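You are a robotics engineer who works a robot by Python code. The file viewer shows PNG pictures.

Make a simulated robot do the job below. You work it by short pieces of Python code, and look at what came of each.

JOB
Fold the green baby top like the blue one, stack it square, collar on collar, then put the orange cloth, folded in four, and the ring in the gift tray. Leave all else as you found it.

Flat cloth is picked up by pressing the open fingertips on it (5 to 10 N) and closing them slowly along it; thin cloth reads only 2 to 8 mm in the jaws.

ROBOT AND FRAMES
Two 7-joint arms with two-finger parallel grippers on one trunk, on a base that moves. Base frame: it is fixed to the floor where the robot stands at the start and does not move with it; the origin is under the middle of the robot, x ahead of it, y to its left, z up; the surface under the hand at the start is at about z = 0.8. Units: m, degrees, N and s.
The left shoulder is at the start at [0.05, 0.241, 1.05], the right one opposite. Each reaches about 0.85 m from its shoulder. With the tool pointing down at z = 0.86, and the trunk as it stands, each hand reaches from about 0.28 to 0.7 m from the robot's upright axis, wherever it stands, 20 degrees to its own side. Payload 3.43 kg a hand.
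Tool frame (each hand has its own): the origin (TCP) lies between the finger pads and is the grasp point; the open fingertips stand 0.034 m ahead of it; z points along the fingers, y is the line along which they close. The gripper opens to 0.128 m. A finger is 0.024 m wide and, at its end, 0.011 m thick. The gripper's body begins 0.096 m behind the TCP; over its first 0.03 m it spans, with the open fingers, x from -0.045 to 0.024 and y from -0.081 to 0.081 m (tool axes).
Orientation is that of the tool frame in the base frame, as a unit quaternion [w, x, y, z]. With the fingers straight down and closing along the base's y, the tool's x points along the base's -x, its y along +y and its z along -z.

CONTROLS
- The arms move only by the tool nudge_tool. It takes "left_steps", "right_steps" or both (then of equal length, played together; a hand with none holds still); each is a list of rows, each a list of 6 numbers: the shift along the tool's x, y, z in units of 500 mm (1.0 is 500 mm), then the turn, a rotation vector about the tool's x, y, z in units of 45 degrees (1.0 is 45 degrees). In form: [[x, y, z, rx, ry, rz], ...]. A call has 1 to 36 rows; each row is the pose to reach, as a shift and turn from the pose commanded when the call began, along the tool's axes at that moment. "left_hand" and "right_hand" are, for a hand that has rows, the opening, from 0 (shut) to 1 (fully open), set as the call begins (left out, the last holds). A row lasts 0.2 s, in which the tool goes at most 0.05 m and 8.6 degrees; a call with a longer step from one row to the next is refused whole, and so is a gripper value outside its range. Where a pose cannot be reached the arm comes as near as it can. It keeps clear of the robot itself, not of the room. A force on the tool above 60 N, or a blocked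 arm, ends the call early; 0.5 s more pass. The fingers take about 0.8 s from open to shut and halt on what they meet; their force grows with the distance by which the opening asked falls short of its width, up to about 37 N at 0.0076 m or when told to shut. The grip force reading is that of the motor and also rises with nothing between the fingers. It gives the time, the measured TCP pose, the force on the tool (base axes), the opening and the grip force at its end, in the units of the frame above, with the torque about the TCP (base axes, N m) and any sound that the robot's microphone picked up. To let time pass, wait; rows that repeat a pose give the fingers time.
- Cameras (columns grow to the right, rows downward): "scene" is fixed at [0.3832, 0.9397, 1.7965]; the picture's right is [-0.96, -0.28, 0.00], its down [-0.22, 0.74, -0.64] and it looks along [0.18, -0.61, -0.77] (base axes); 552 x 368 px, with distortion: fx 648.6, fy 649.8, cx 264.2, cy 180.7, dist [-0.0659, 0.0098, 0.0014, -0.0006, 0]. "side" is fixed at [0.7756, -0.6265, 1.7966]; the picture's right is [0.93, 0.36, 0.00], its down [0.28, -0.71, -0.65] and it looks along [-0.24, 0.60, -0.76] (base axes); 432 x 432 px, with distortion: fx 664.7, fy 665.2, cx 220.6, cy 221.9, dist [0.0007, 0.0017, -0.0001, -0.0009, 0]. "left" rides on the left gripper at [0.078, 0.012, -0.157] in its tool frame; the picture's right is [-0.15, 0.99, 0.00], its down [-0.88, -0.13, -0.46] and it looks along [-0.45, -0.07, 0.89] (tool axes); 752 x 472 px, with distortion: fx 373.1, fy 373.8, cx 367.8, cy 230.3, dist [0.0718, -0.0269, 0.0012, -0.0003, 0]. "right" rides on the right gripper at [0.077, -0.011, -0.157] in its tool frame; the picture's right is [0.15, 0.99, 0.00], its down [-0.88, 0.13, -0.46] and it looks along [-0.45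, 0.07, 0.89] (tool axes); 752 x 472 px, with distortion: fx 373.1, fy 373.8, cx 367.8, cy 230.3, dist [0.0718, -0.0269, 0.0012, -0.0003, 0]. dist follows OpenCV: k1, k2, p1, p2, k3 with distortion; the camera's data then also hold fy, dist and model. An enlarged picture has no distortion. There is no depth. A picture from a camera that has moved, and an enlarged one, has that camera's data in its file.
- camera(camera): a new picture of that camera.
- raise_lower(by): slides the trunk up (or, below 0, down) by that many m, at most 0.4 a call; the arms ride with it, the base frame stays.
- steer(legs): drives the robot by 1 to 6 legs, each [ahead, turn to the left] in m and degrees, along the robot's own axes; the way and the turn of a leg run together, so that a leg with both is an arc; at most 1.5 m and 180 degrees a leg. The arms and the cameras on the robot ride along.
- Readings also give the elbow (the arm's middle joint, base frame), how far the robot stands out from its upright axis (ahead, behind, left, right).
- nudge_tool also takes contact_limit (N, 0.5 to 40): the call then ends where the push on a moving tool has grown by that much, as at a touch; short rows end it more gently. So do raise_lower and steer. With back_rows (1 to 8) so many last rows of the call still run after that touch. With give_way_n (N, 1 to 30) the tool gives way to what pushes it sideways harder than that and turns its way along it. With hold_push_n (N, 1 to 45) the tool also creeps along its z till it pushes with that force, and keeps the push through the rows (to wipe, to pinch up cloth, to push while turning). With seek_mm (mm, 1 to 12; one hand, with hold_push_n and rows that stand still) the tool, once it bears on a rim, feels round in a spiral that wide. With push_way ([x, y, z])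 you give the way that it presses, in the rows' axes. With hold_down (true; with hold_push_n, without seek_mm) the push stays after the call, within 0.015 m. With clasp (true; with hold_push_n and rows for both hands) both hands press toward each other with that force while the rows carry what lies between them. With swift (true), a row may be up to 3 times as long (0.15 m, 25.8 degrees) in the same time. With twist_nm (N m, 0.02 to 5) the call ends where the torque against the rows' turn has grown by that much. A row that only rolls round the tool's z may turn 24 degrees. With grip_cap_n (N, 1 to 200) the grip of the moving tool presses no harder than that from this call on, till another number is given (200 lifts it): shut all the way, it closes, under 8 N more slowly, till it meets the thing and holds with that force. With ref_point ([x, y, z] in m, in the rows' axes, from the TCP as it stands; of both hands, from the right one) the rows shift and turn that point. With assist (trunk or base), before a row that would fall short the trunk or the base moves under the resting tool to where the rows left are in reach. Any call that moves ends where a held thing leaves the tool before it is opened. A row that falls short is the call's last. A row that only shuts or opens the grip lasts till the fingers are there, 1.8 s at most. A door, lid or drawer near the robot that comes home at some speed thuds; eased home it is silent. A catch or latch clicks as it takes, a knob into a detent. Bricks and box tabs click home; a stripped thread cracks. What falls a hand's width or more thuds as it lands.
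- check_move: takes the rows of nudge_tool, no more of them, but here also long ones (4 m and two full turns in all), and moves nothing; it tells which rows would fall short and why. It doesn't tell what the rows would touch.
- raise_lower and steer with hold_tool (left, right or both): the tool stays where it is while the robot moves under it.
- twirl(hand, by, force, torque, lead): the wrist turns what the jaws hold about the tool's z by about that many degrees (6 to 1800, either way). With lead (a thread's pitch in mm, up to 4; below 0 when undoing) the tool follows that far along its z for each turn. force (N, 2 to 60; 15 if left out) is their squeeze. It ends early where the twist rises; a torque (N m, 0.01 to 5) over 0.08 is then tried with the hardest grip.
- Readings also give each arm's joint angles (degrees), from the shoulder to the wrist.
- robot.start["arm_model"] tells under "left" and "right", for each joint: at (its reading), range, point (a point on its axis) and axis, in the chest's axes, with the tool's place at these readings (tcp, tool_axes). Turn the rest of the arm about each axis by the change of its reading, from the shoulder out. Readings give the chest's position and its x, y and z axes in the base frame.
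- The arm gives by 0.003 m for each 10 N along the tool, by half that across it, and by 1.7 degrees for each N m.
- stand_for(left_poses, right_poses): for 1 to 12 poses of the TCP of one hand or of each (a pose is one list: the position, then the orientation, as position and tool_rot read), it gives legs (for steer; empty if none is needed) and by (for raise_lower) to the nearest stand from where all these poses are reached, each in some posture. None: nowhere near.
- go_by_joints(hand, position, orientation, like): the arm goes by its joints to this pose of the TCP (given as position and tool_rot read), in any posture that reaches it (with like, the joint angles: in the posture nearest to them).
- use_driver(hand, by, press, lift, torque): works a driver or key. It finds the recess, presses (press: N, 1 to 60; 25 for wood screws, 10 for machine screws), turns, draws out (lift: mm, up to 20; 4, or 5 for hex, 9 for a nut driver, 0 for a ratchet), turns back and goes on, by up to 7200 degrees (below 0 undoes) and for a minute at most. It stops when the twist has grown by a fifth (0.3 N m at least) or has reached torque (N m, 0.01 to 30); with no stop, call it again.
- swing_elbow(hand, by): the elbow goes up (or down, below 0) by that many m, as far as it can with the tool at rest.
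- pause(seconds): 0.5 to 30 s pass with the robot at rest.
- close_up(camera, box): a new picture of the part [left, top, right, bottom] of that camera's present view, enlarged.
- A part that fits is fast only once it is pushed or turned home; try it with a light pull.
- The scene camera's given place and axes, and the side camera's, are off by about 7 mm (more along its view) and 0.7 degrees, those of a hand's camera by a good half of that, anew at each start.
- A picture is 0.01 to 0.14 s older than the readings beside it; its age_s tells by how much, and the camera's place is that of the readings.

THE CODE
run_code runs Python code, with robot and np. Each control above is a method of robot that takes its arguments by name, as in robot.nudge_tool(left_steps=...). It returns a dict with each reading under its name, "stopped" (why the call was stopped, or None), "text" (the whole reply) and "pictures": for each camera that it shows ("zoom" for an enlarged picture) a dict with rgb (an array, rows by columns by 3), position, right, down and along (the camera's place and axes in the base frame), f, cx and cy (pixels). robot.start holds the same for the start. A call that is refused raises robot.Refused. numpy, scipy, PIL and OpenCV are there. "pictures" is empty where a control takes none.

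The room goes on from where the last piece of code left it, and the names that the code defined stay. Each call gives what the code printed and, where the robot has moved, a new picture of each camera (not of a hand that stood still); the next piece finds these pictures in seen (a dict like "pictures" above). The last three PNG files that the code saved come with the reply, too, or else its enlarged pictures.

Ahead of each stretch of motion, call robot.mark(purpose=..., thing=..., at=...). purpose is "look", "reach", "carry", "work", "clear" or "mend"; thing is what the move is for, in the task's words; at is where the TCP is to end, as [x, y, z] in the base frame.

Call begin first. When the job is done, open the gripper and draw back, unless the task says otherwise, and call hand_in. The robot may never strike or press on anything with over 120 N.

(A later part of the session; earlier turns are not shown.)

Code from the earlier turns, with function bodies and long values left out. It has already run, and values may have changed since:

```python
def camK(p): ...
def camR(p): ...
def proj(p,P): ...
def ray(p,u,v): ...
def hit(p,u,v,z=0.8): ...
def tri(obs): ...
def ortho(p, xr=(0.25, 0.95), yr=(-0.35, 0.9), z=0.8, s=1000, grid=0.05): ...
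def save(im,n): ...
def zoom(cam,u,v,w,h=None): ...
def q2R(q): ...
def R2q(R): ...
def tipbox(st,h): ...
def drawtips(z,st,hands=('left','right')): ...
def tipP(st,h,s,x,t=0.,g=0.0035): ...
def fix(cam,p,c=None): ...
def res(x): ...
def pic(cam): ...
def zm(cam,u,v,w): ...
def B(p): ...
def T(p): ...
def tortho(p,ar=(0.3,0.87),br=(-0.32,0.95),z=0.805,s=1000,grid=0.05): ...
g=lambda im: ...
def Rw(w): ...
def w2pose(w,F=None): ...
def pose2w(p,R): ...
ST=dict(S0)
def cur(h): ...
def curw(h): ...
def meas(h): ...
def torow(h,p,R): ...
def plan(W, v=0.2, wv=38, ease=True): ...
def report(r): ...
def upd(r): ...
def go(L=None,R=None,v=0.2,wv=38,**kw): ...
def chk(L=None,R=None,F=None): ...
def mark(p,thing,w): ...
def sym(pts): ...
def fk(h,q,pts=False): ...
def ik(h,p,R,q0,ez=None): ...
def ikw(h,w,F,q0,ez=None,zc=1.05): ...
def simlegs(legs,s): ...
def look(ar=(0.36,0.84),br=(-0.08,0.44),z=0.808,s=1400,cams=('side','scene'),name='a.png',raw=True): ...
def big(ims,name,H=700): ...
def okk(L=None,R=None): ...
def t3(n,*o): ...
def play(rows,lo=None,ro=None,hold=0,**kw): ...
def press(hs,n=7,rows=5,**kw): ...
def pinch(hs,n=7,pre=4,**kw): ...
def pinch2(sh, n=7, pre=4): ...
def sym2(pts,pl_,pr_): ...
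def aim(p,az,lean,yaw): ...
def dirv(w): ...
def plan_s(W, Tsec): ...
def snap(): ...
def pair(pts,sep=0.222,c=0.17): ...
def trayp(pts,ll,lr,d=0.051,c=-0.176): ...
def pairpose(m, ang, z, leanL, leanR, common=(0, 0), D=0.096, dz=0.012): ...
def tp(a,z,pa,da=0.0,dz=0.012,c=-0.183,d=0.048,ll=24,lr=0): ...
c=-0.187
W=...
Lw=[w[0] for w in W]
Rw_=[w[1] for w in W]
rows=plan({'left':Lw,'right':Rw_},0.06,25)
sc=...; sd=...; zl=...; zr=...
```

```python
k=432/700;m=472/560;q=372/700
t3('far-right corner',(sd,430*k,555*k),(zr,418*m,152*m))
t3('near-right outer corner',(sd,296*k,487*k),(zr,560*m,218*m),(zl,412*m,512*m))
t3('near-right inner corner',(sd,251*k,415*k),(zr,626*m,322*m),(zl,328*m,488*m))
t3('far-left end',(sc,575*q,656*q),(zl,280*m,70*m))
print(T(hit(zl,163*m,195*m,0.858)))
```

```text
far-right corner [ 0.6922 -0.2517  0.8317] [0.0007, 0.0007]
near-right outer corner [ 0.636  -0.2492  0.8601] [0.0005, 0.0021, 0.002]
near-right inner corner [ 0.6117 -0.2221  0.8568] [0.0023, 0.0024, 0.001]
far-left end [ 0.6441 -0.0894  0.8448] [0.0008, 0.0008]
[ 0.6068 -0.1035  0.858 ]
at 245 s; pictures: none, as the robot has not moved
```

```python
W=[tp(0.690,0.912,28,c=c,dz=0.008,ll=25),tp(0.712,0.895,28,c=c,dz=0.007,ll=26),tp(0.745,0.860,26,c=c,dz=0.005,da=0.002,ll=27),tp(0.772,0.834,24,c=c,dz=0.003,da=0.005,ll=28)]
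Lw=[w[0] for w in W];Rw_=[w[1] for w in W]
rows=plan({'left':Lw,'right':Rw_},0.06,25)
print(len(rows['left']))
if okk(rows['left'],rows['right']):
    play(rows)
    sc=zm('scene',235,100,120);sd=zm('side',320,355,170)
    zl=zm('left',270,160,420);zr=zm('right',470,200,400)
    big([sc['rgb'],sd['rgb']],'a.png',700);big([zl['rgb'],zr['rgb']],'b.png',560)
```

```text
14
every row is in reach
t=248.5 stop=None
 left w=[0.772, -0.139, 0.834, -89.901, 24.326, -27.856] F=[0.0, -2.7, -0.2] open=0.0031 g=31.7 j=[94, -5, -99, 50, 84, -51, -16]
 right w=[0.776, -0.234, 0.837, 90.42, 23.809, 0.099] F=[-0.9, 1.7, -0.5] open=0.0020 g=37.0 j=[95, 28, -94, 57, 89, -68, -75] 
  left joints allow a turn about the tool's z of: [150.0, -190.0] | right joints allow a turn about the tool's z of: [240.0, -90.0]
at 248 s; pictures: scene, right, left, side, a.png, b.png
```

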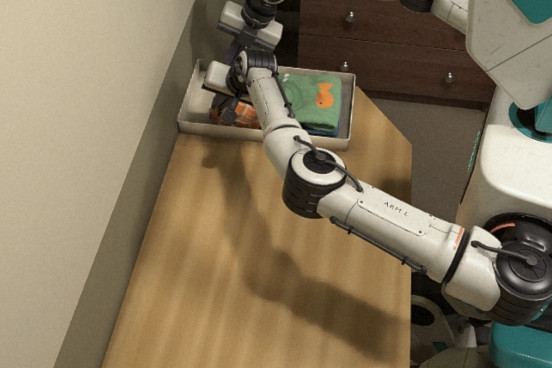

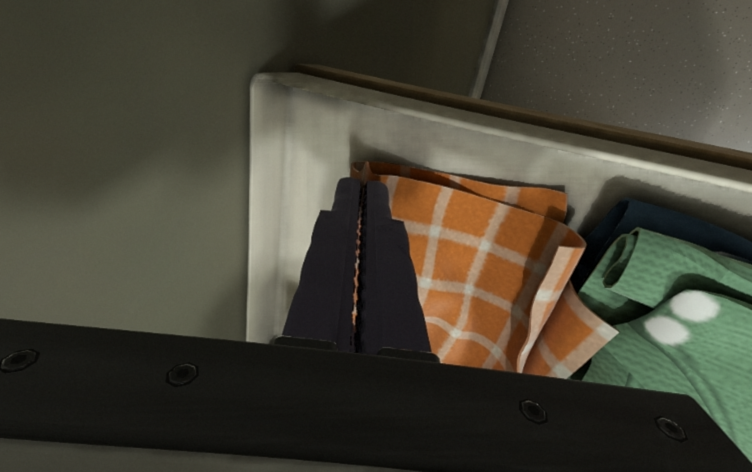

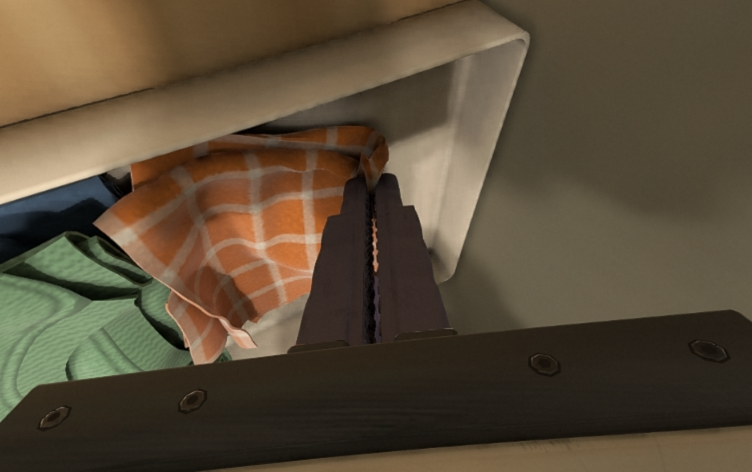

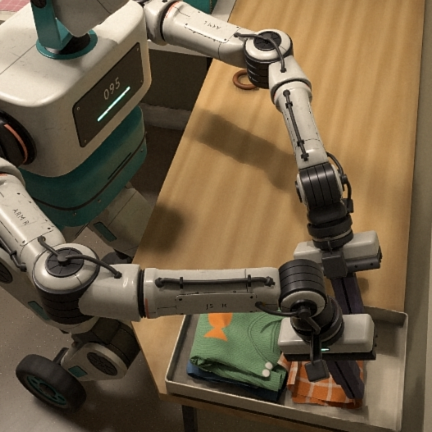

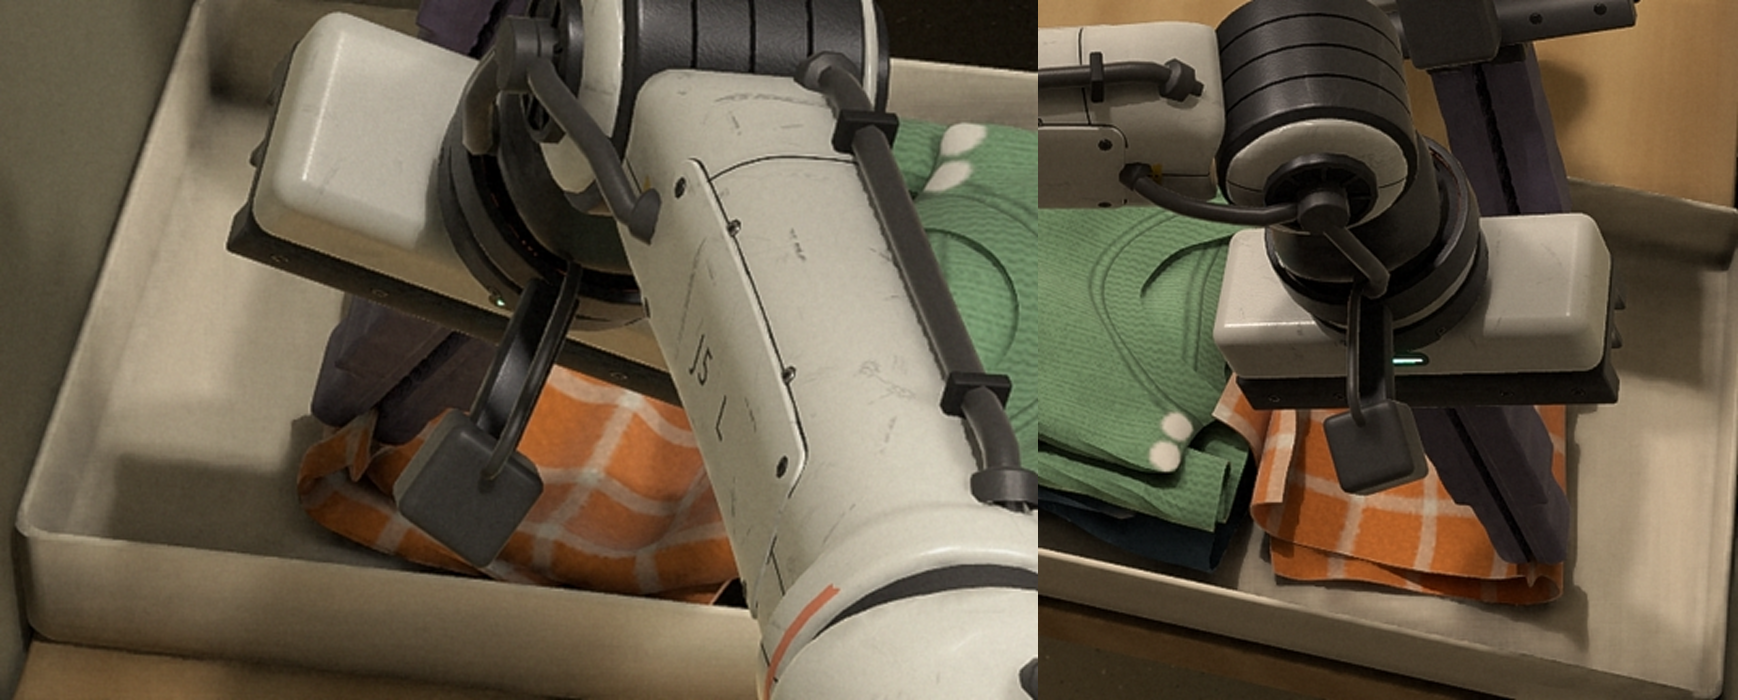

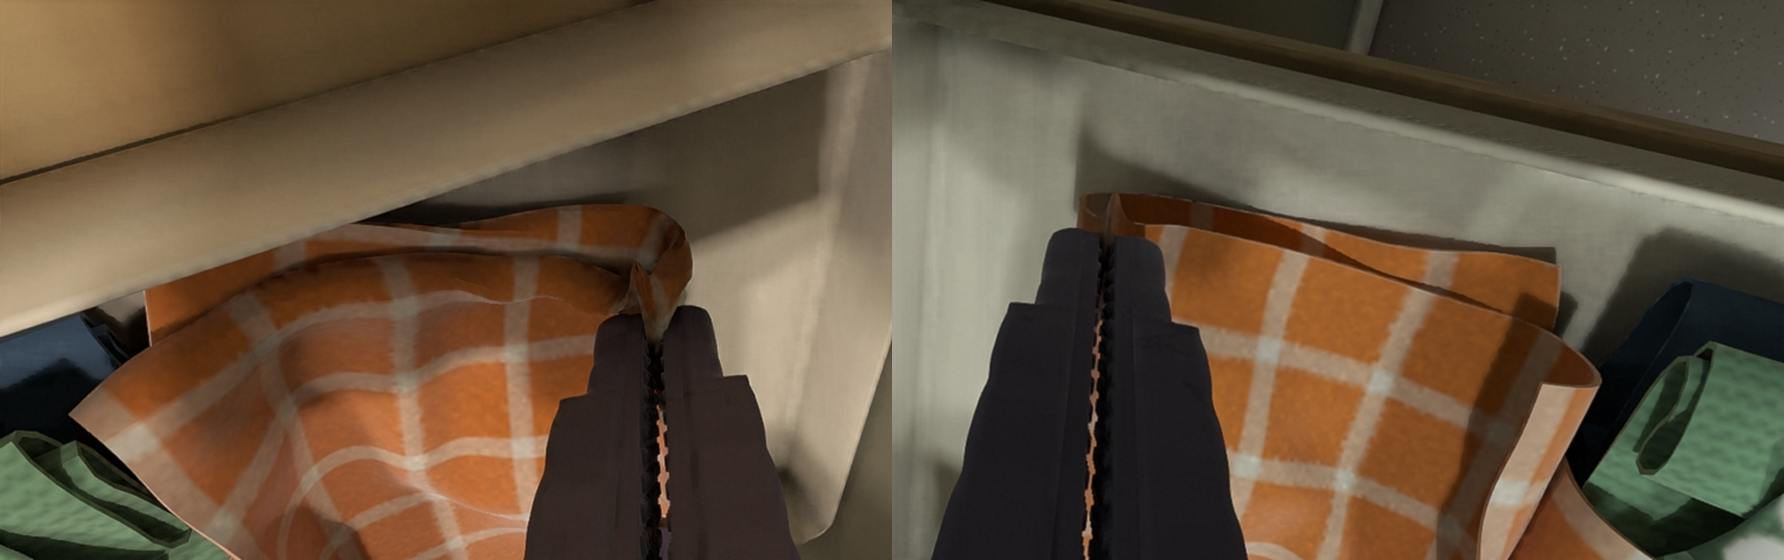

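```python
def bodyfar(w):
    p,R=w2pose(w);P=np.array([p+R@np.array([x,y,z]) for x in(-0.045,0.024) for y in(-0.081,0.081) for z in(-0.096,-0.126)]);return np.round(max(T(q)[0] for q in P),4)
W=[tp(0.790,0.825,24,c=c,dz=-0.002,da=0.005,ll=28),tp(0.806,0.822,24,c=c,dz=-0.004,da=0.005,ll=28)]
Lw=[w[0] for w in W];Rw_=[w[1] for w in W]
print(bodyfar(Lw[-1]),bodyfar(Rw_[-1]))
rows=plan({'left':Lw,'right':Rw_},0.04,25)
print(len(rows['left']))
if okk(rows['left'],rows['right']) and max(bodyfar(Lw[-1]),bodyfar(Rw_[-1]))<0.842:
    play(rows)
    sc=zm('scene',235,100,120);sd=zm('side',330,360,160)
    zl=zm('left',270,190,420);zr=zm('right',470,230,400)
    big([sc['rgb'],sd['rgb']],'a.png',700);big([zl['rgb'],zr['rgb']],'b.png',560)
```

```text
0.8317 0.8321
7
every row is in reach
t=250.4 stop=None
 left w=[0.805, -0.139, 0.822, -89.73, 23.909, -28.358] F=[-0.4, -2.8, -0.4] open=0.0031 g=31.7 j=[90, -10, -95, 34, 88, -51, -29]
 right w=[0.811, -0.234, 0.818, 90.089, 23.91, 0.268] F=[-1.5, 2.6, 1.8] open=0.0020 g=37.0 j=[92, 19, -92, 39, 90, -67, -84] 
  left joints allow a turn about the tool's z of: [140.0, -200.0] | right joints allow a turn about the tool's z of: [250.0, -80.0]
at 250 s; pictures: scene, right, left, side, a.png, b.png
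```

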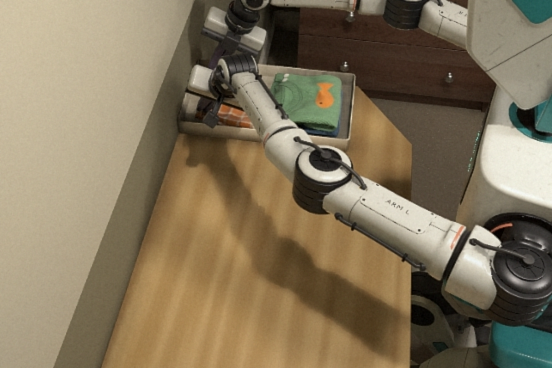

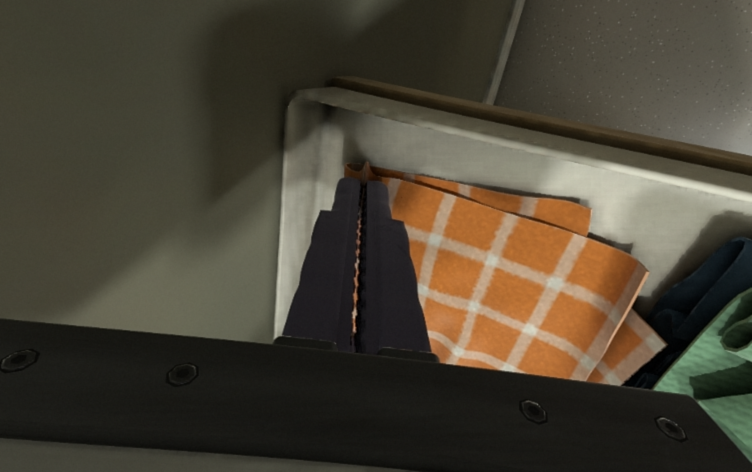

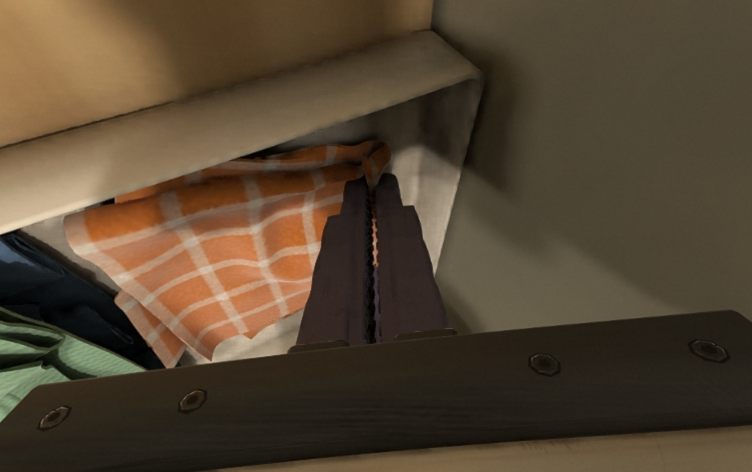

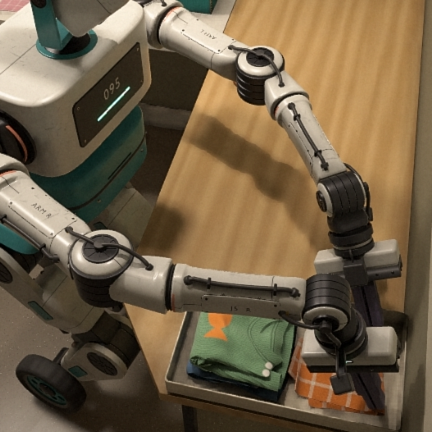

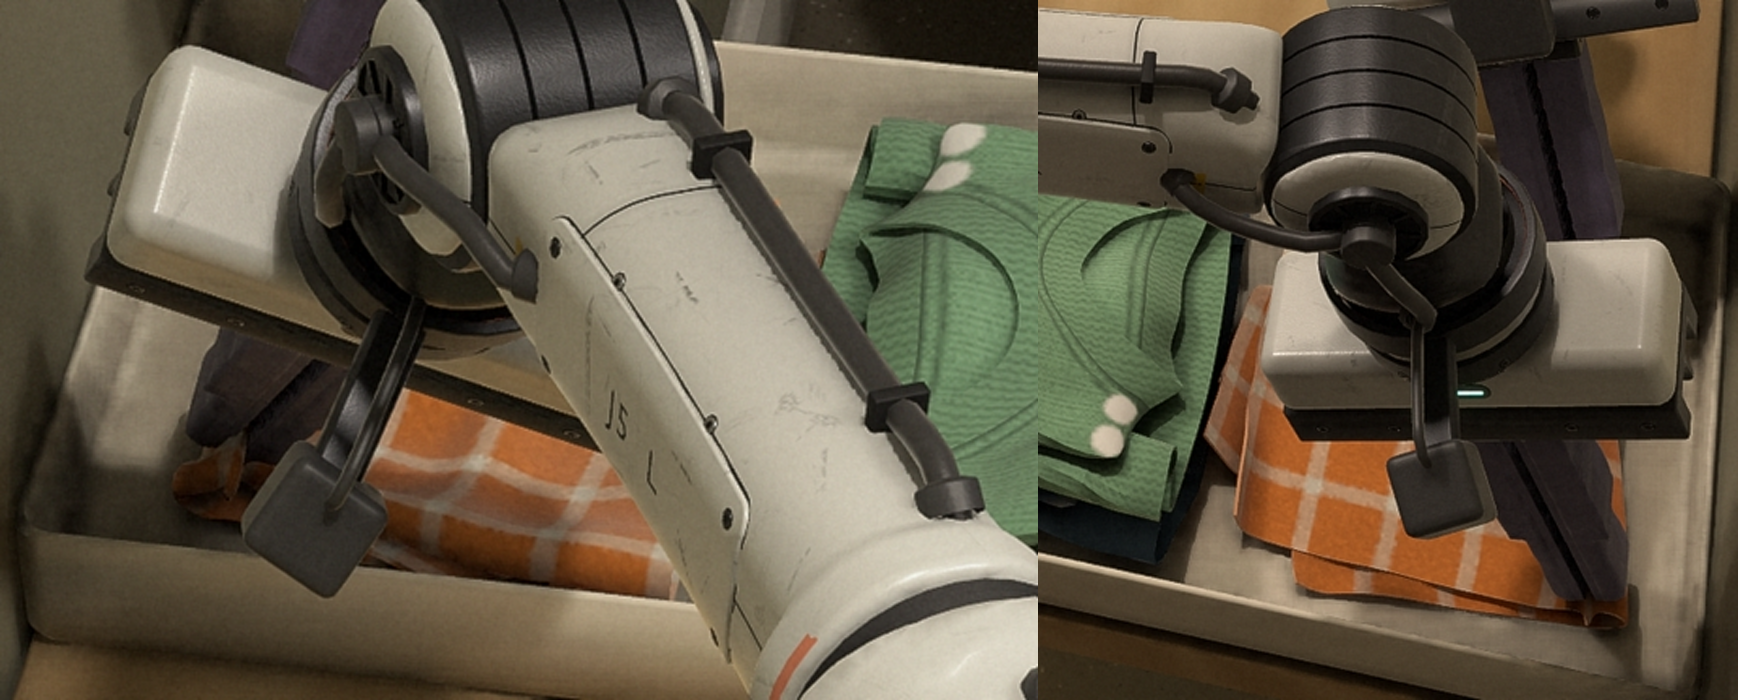

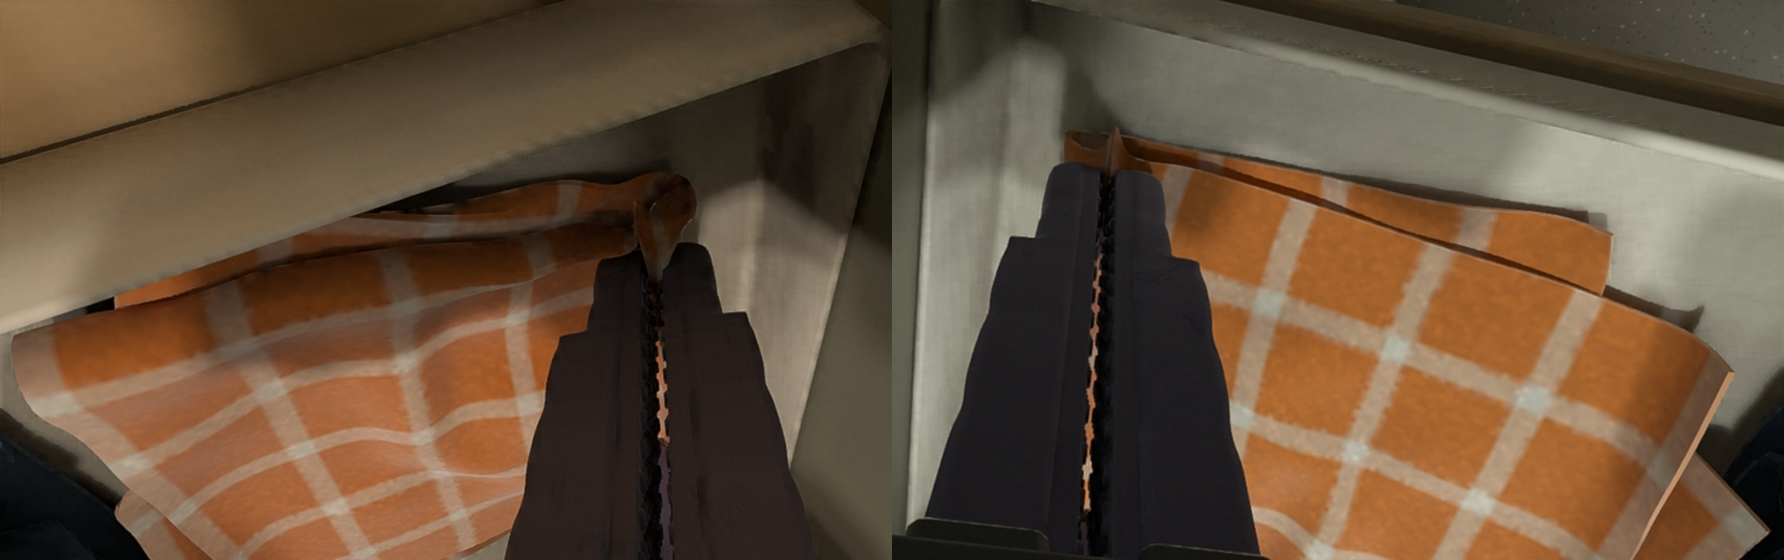

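```python
pr=pic('right');z2=zm('right',610,280,200);s2=zm('side',305,385,72);z3=zm('left',150,270,260)
big([z2['rgb'],s2['rgb']],'a.png',708);big([z3['rgb']],'b.png',708)
t3('bottom corner',(sd,258*k,588*k),(pr,591,208))
t3('top corner',(sd,196*k,516*k),(pr,649,272))
t3('third corner',(sd,166*k,440*k),(pr,667,344))
```

```text
bottom corner [ 0.7086 -0.2625  0.8164] [0.0009, 0.0009]
top corner [ 0.683  -0.2468  0.8286] [0.0002, 0.0002]
third corner [ 0.6677 -0.2223  0.8341] [0.0003, 0.0003]
at 250 s; pictures: a.png, b.png
```

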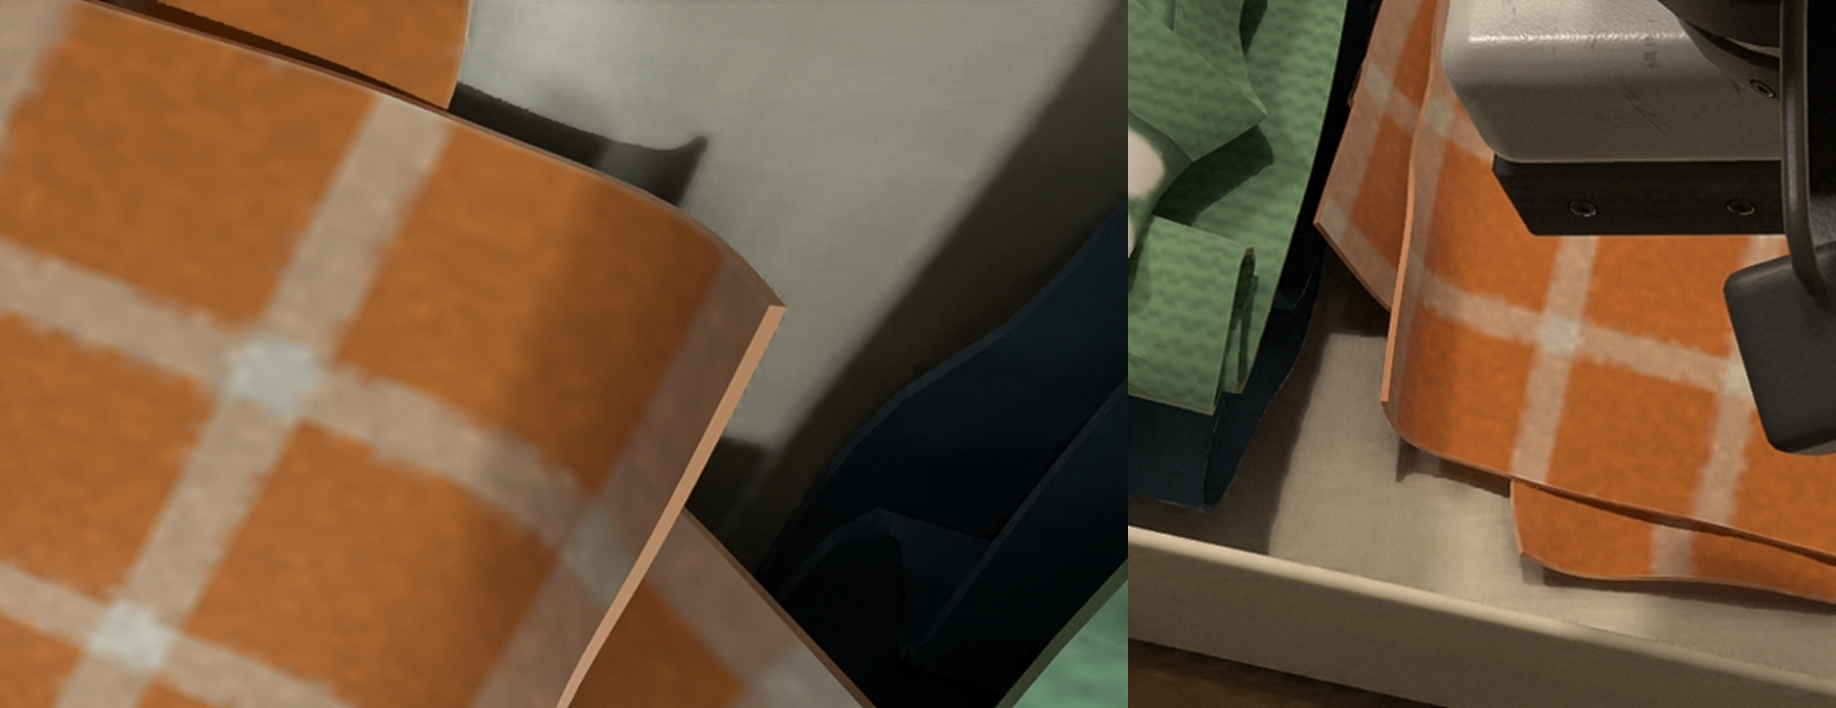

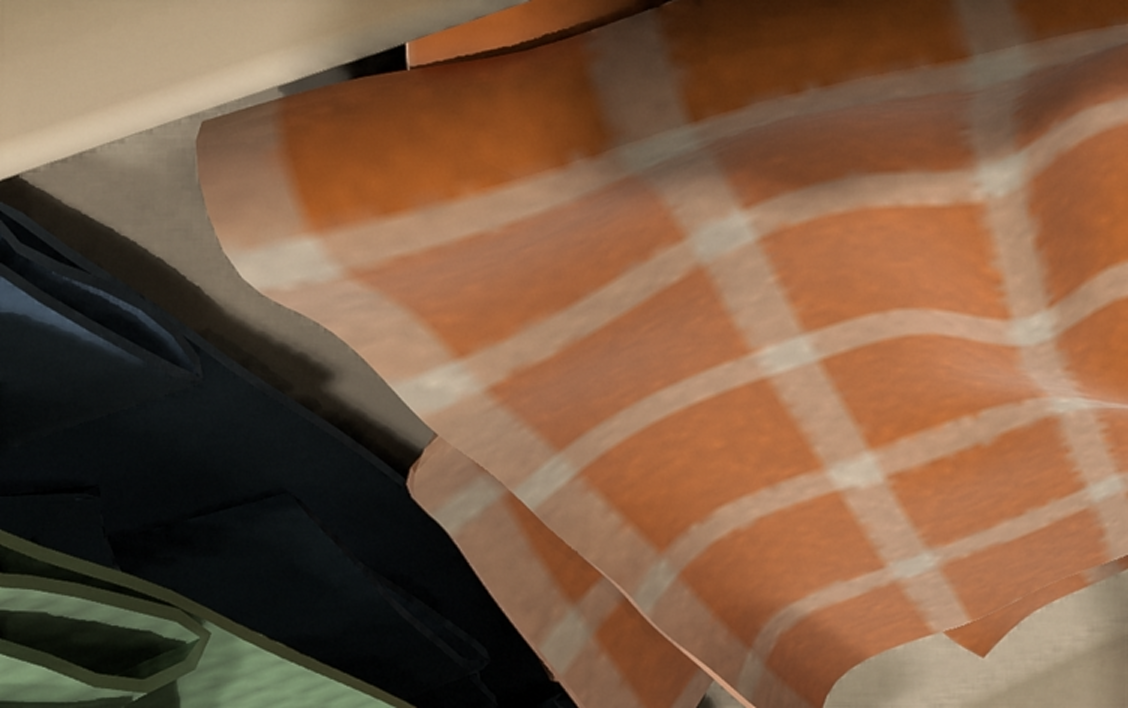

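```python
W=[tp(0.795,0.850,24,c=c,dz=0.002,da=0.004,ll=28),tp(0.778,0.886,22,c=c-0.002,dz=0.007,da=0.002,ll=28)]
Lw=[w[0] for w in W];Rw_=[w[1] for w in W]
rows=plan({'left':Lw,'right':Rw_},0.06,25)
print(len(rows['left']))
if okk(rows['left'],rows['right']):
    mark('work','orange cloth',Lw[-1])
    play(rows)
    sc=zm('scene',235,100,120);sd=zm('side',330,360,160)
    zl=zm('left',270,150,360);zr=zm('right',470,200,330)
    big([sc['rgb'],sd['rgb']],'a.png',700);big([zl['rgb'],zr['rgb']],'b.png',560)
```

```text
8
every row is in reach
t=252.3 stop=None
 left w=[0.779, -0.141, 0.886, -90.459, 21.747, -27.809] F=[-1.8, -1.5, 0.5] open=0.0031 g=31.8 j=[97, -8, -91, 40, 89, -59, -26]
 right w=[0.78, -0.238, 0.891, 89.648, 22.156, 0.06] F=[-1.3, 2.4, 0.7] open=0.0020 g=36.9 j=[100, 24, -92, 48, 92, -76, -79] 
  left joints allow a turn about the tool's z of: [140.0, -190.0] | right joints allow a turn about the tool's z of: [250.0, -90.0]
at 252 s; pictures: scene, right, left, side, a.png, b.png
```

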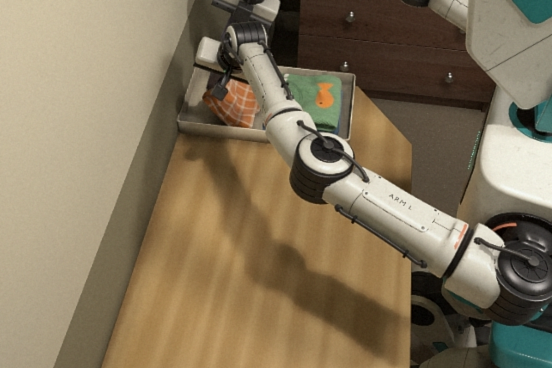

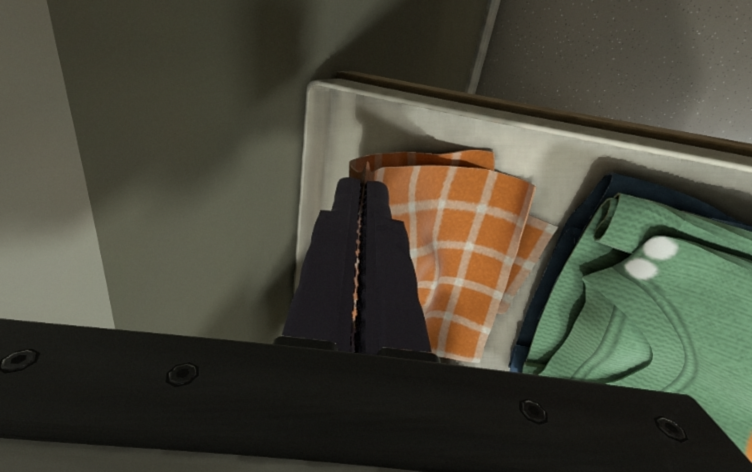

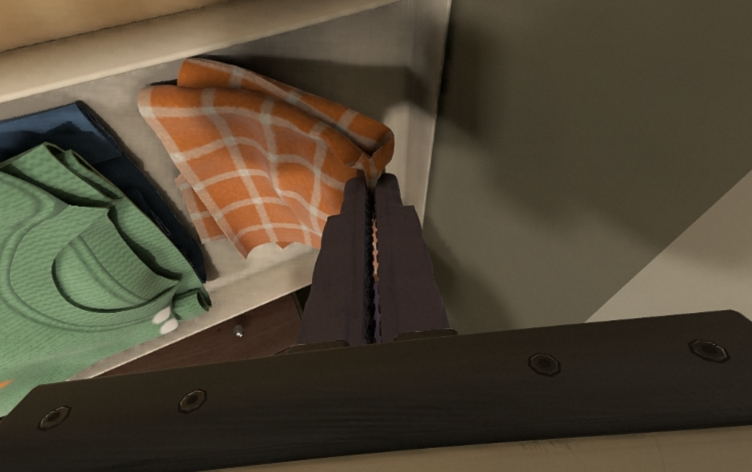

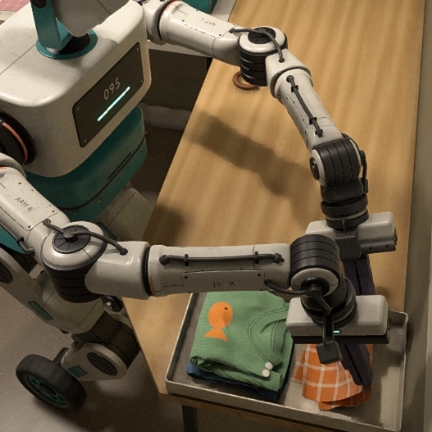

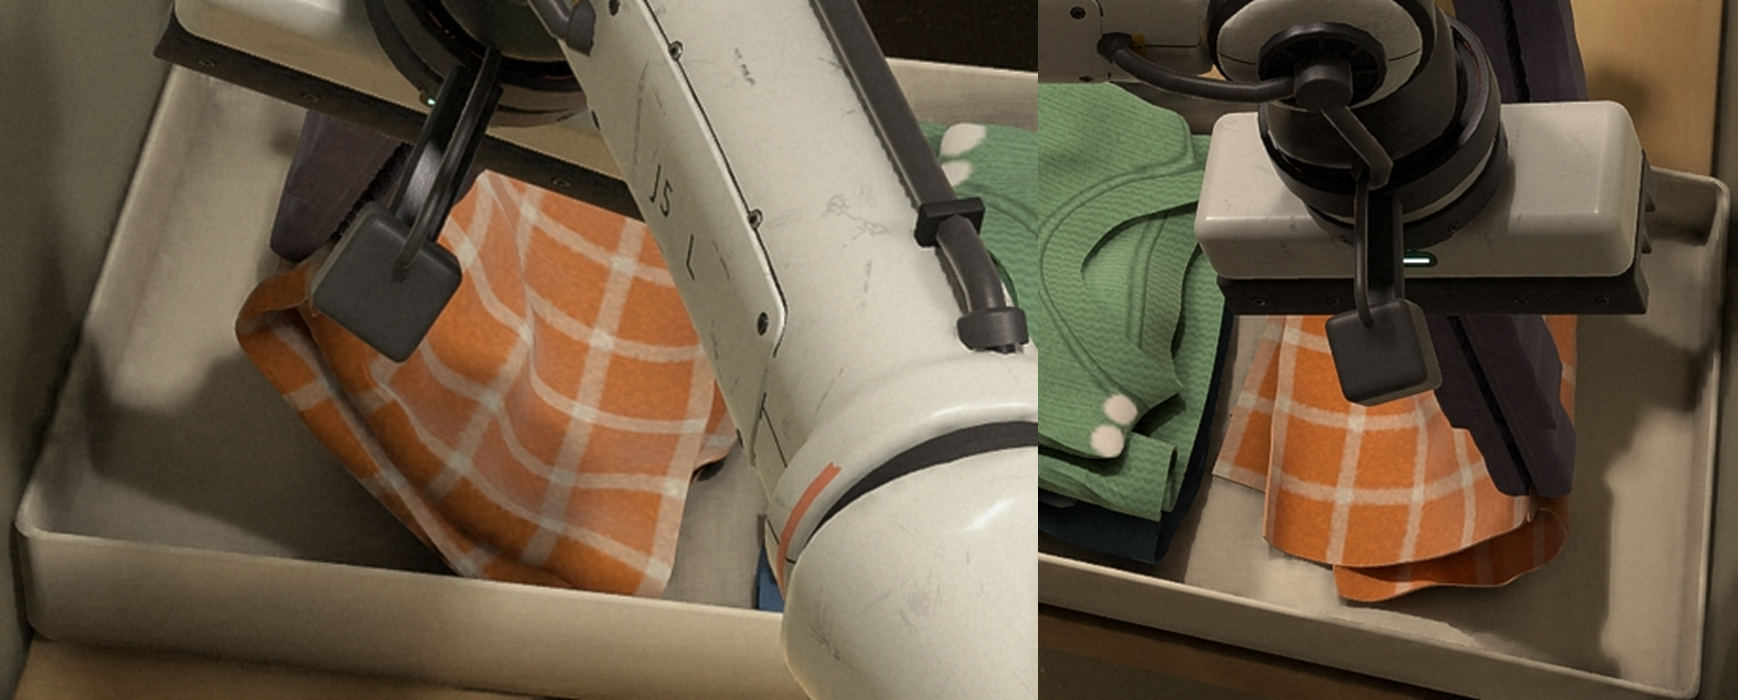

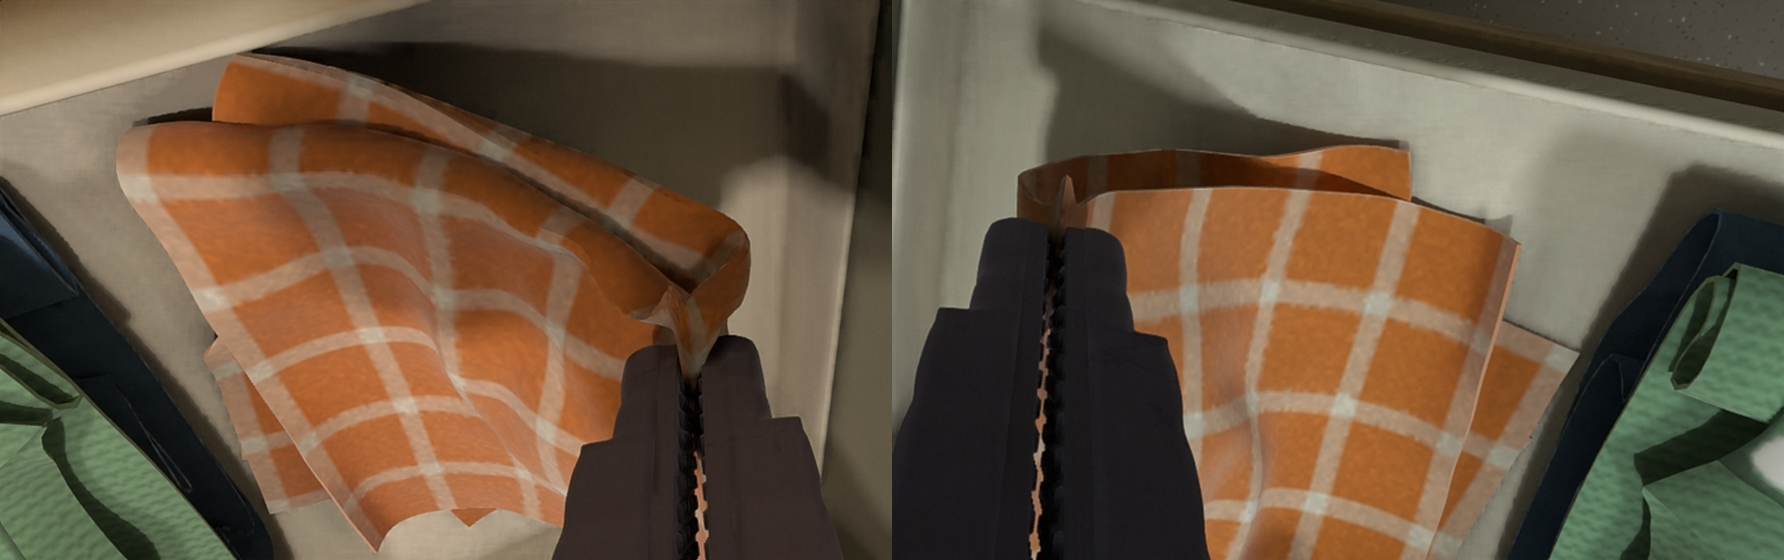

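```python
t3('bottom corner',(sd,297*k,585*k),(zr,518*m,151*m))
t3('top corner',(sd,226*k,537*k),(zr,628*m,243*m),(zl,377*m,553*m))
t3('third corner',(sd,175*k,474*k),(zr,687*m,351*m),(zl,267*m,513*m))
print('bottom-left',T(hit(zl,232*m,55*m,0.808)),'top-left',T(hit(zl,122*m,135*m,0.812)))
```

```text
bottom corner [ 0.7223 -0.2645  0.828 ] [0.0003, 0.0003]
top corner [ 0.6939 -0.2465  0.8156] [0.0012, 0.0008, 0.0005]
third corner [ 0.6712 -0.2207  0.8053] [0.0018, 0.0007, 0.0014]
bottom-left [ 0.7167 -0.085   0.808 ] top-left [ 0.6915 -0.0924  0.812 ]
at 252 s; pictures: none, as the robot has not moved
```

```python
W=[tp(0.755,0.884,23,c=c,dz=0.004,da=-0.002,ll=28),tp(0.755,0.862,24,c=c,dz=0.002,da=-0.002,ll=28),tp(0.778,0.834,22,c=c,dz=0.0,da=0.002,ll=28),tp(0.795,0.823,21,c=c,dz=-0.004,da=0.003,ll=28)]
Lw=[w[0] for w in W];Rw_=[w[1] for w in W]
print(bodyfar(Lw[-1]),bodyfar(Rw_[-1]))
rows=plan({'left':Lw,'right':Rw_},0.05,25)
print(len(rows['left']))
if okk(rows['left'],rows['right']):
    mark('carry','orange cloth',Lw[-1])
    play(rows)
    sc=zm('scene',235,100,120);sd=zm('side',330,360,160)
    zl=zm('left',240,220,420);zr=zm('right',500,250,400)
    big([sc['rgb'],sd['rgb']],'a.png',700);big([zl['rgb'],zr['rgb']],'b.png',560)
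```

```text
0.8281 0.827
14
every row is in reach
t=255.6 stop=None
 left w=[0.794, -0.139, 0.824, -89.859, 21.122, -28.231] F=[-1.5, -2.6, 1.1] open=0.0031 g=31.6 j=[90, -10, -93, 34, 89, -54, -31]
 right w=[0.798, -0.235, 0.821, 90.294, 20.835, 0.112] F=[-0.6, 3.7, 1.2] open=0.0020 g=36.8 j=[93, 18, -92, 38, 90, -71, -84] 
  left joints allow a turn about the tool's z of: [140.0, -200.0] | right joints allow a turn about the tool's z of: [250.0, -80.0]
at 256 s; pictures: scene, right, left, side, a.png, b.png
```

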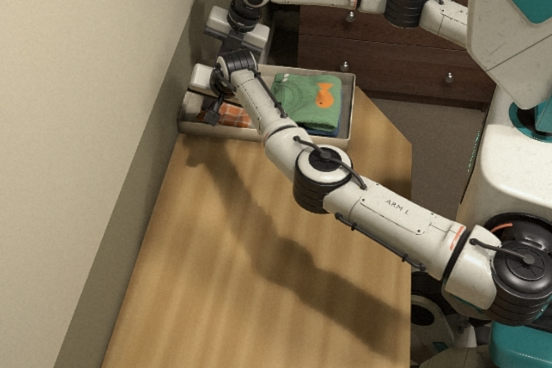

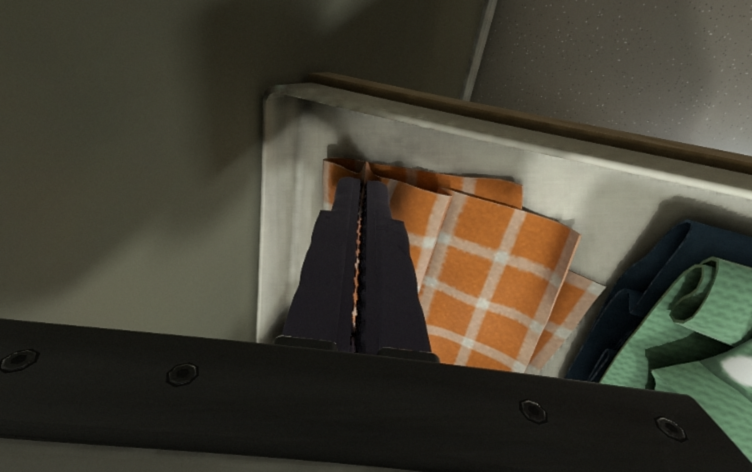

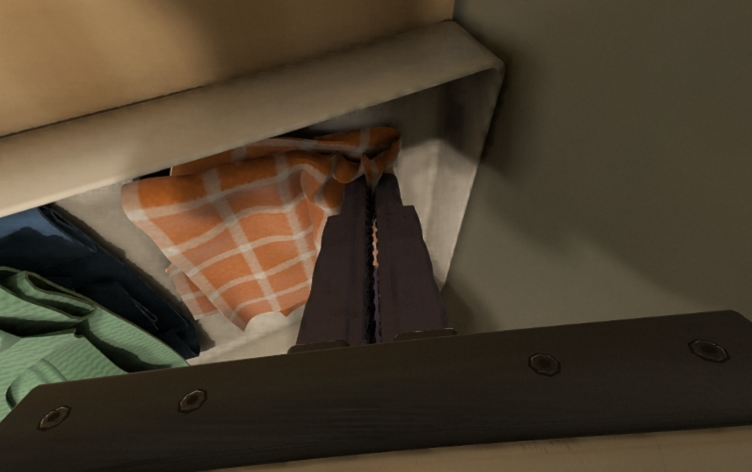

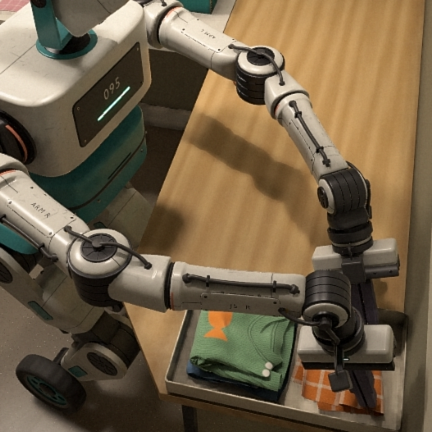

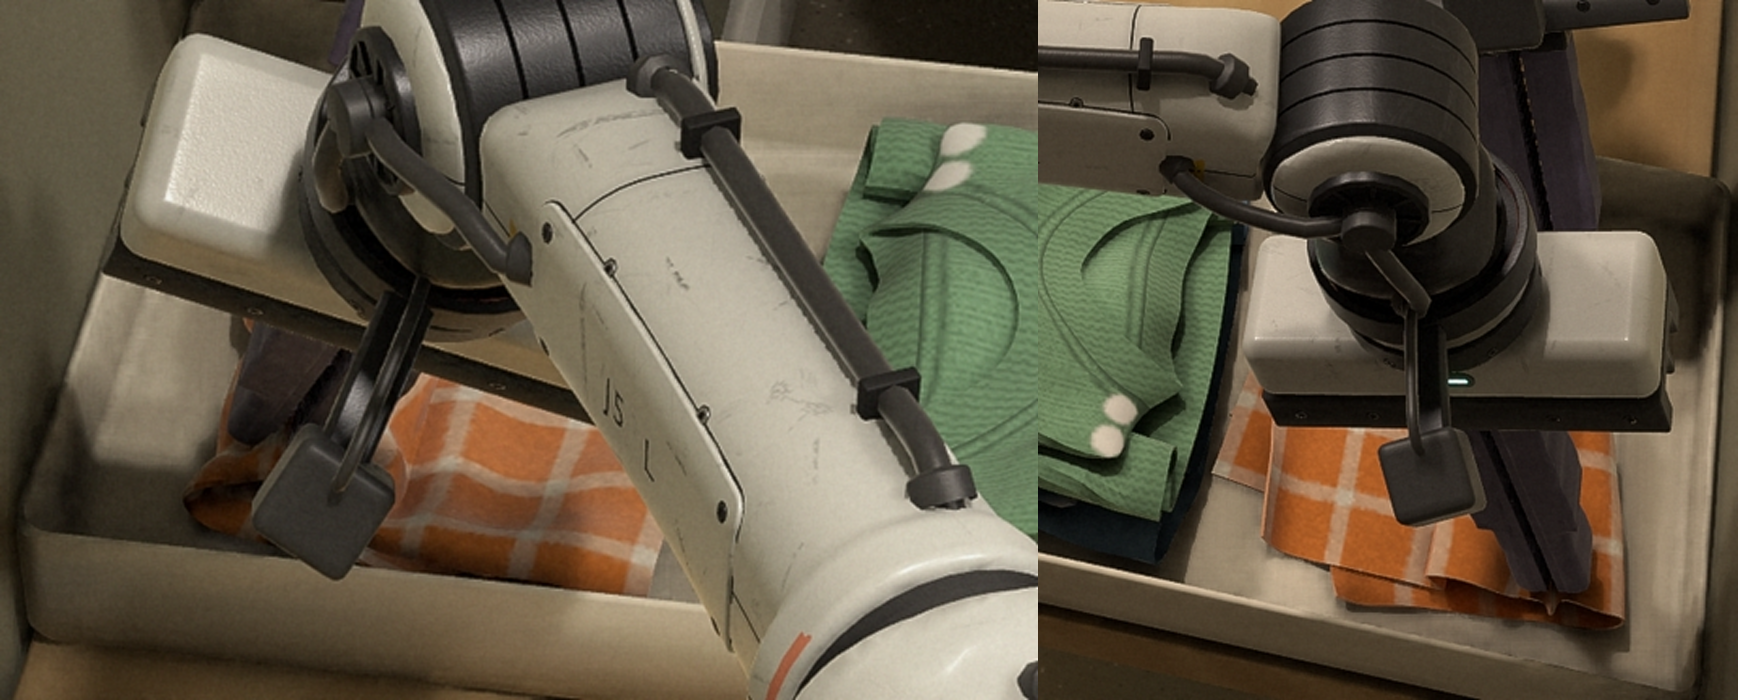

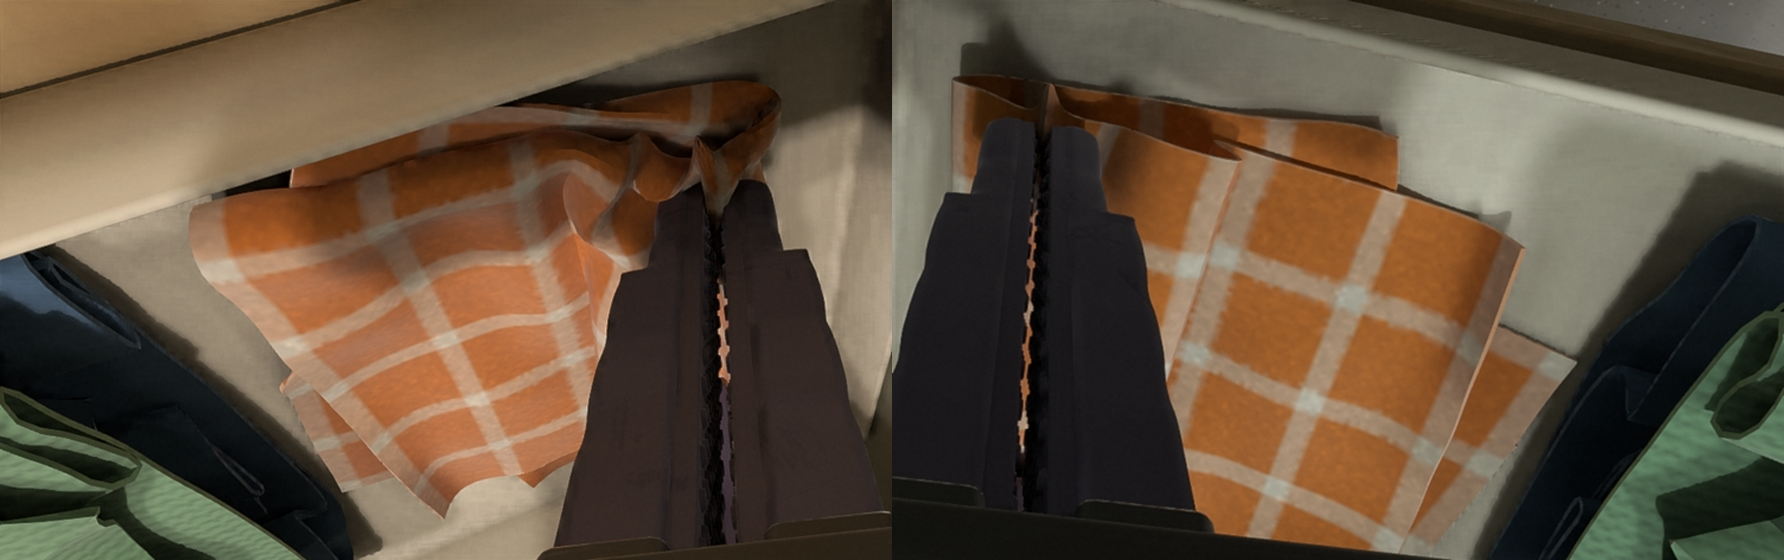

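```python
c=-0.185
W=[tp(0.780,0.860,22,c=c,dz=0.004,da=0.002,ll=28),tp(0.738,0.915,25,c=c,dz=0.012,da=0.0,ll=27),tp(0.705,0.938,28,c=c,dz=0.014,ll=26),tp(0.652,0.936,28,c=c,dz=0.013,ll=25)]
Lw=[w[0] for w in W];Rw_=[w[1] for w in W]
rows=plan({'left':Lw,'right':Rw_},0.085,25)
print(len(rows['left']))
if okk(rows['left'],rows['right']):
    mark('mend','orange cloth',Lw[-1])
    play(rows)
    sc=zm('scene',255,95,120);sd=zm('side',290,350,140)
    zl=zm('left',320,130,360);zr=zm('right',410,190,300)
    big([sc['rgb'],sd['rgb']],'a.png',700);big([zl['rgb'],zr['rgb']],'b.png',560)
```

```text
15
every row is in reach
t=259.1 stop=None
 left w=[0.652, -0.136, 0.935, -90.071, 27.801, -24.827] F=[-0.9, -1.3, 1.2] open=0.0031 g=32.1 j=[111, -2, -97, 78, 81, -65, 10]
 right w=[0.651, -0.233, 0.948, 89.573, 27.972, -0.222] F=[0.9, 1.3, 0.4] open=0.0020 g=37.1 j=[108, 52, -90, 96, 88, -79, -59] 
  left joints allow a turn about the tool's z of: [180.0, -180.0] | right joints allow a turn about the tool's z of: [230.0, -110.0]
at 259 s; pictures: scene, right, left, side, a.png, b.png
```

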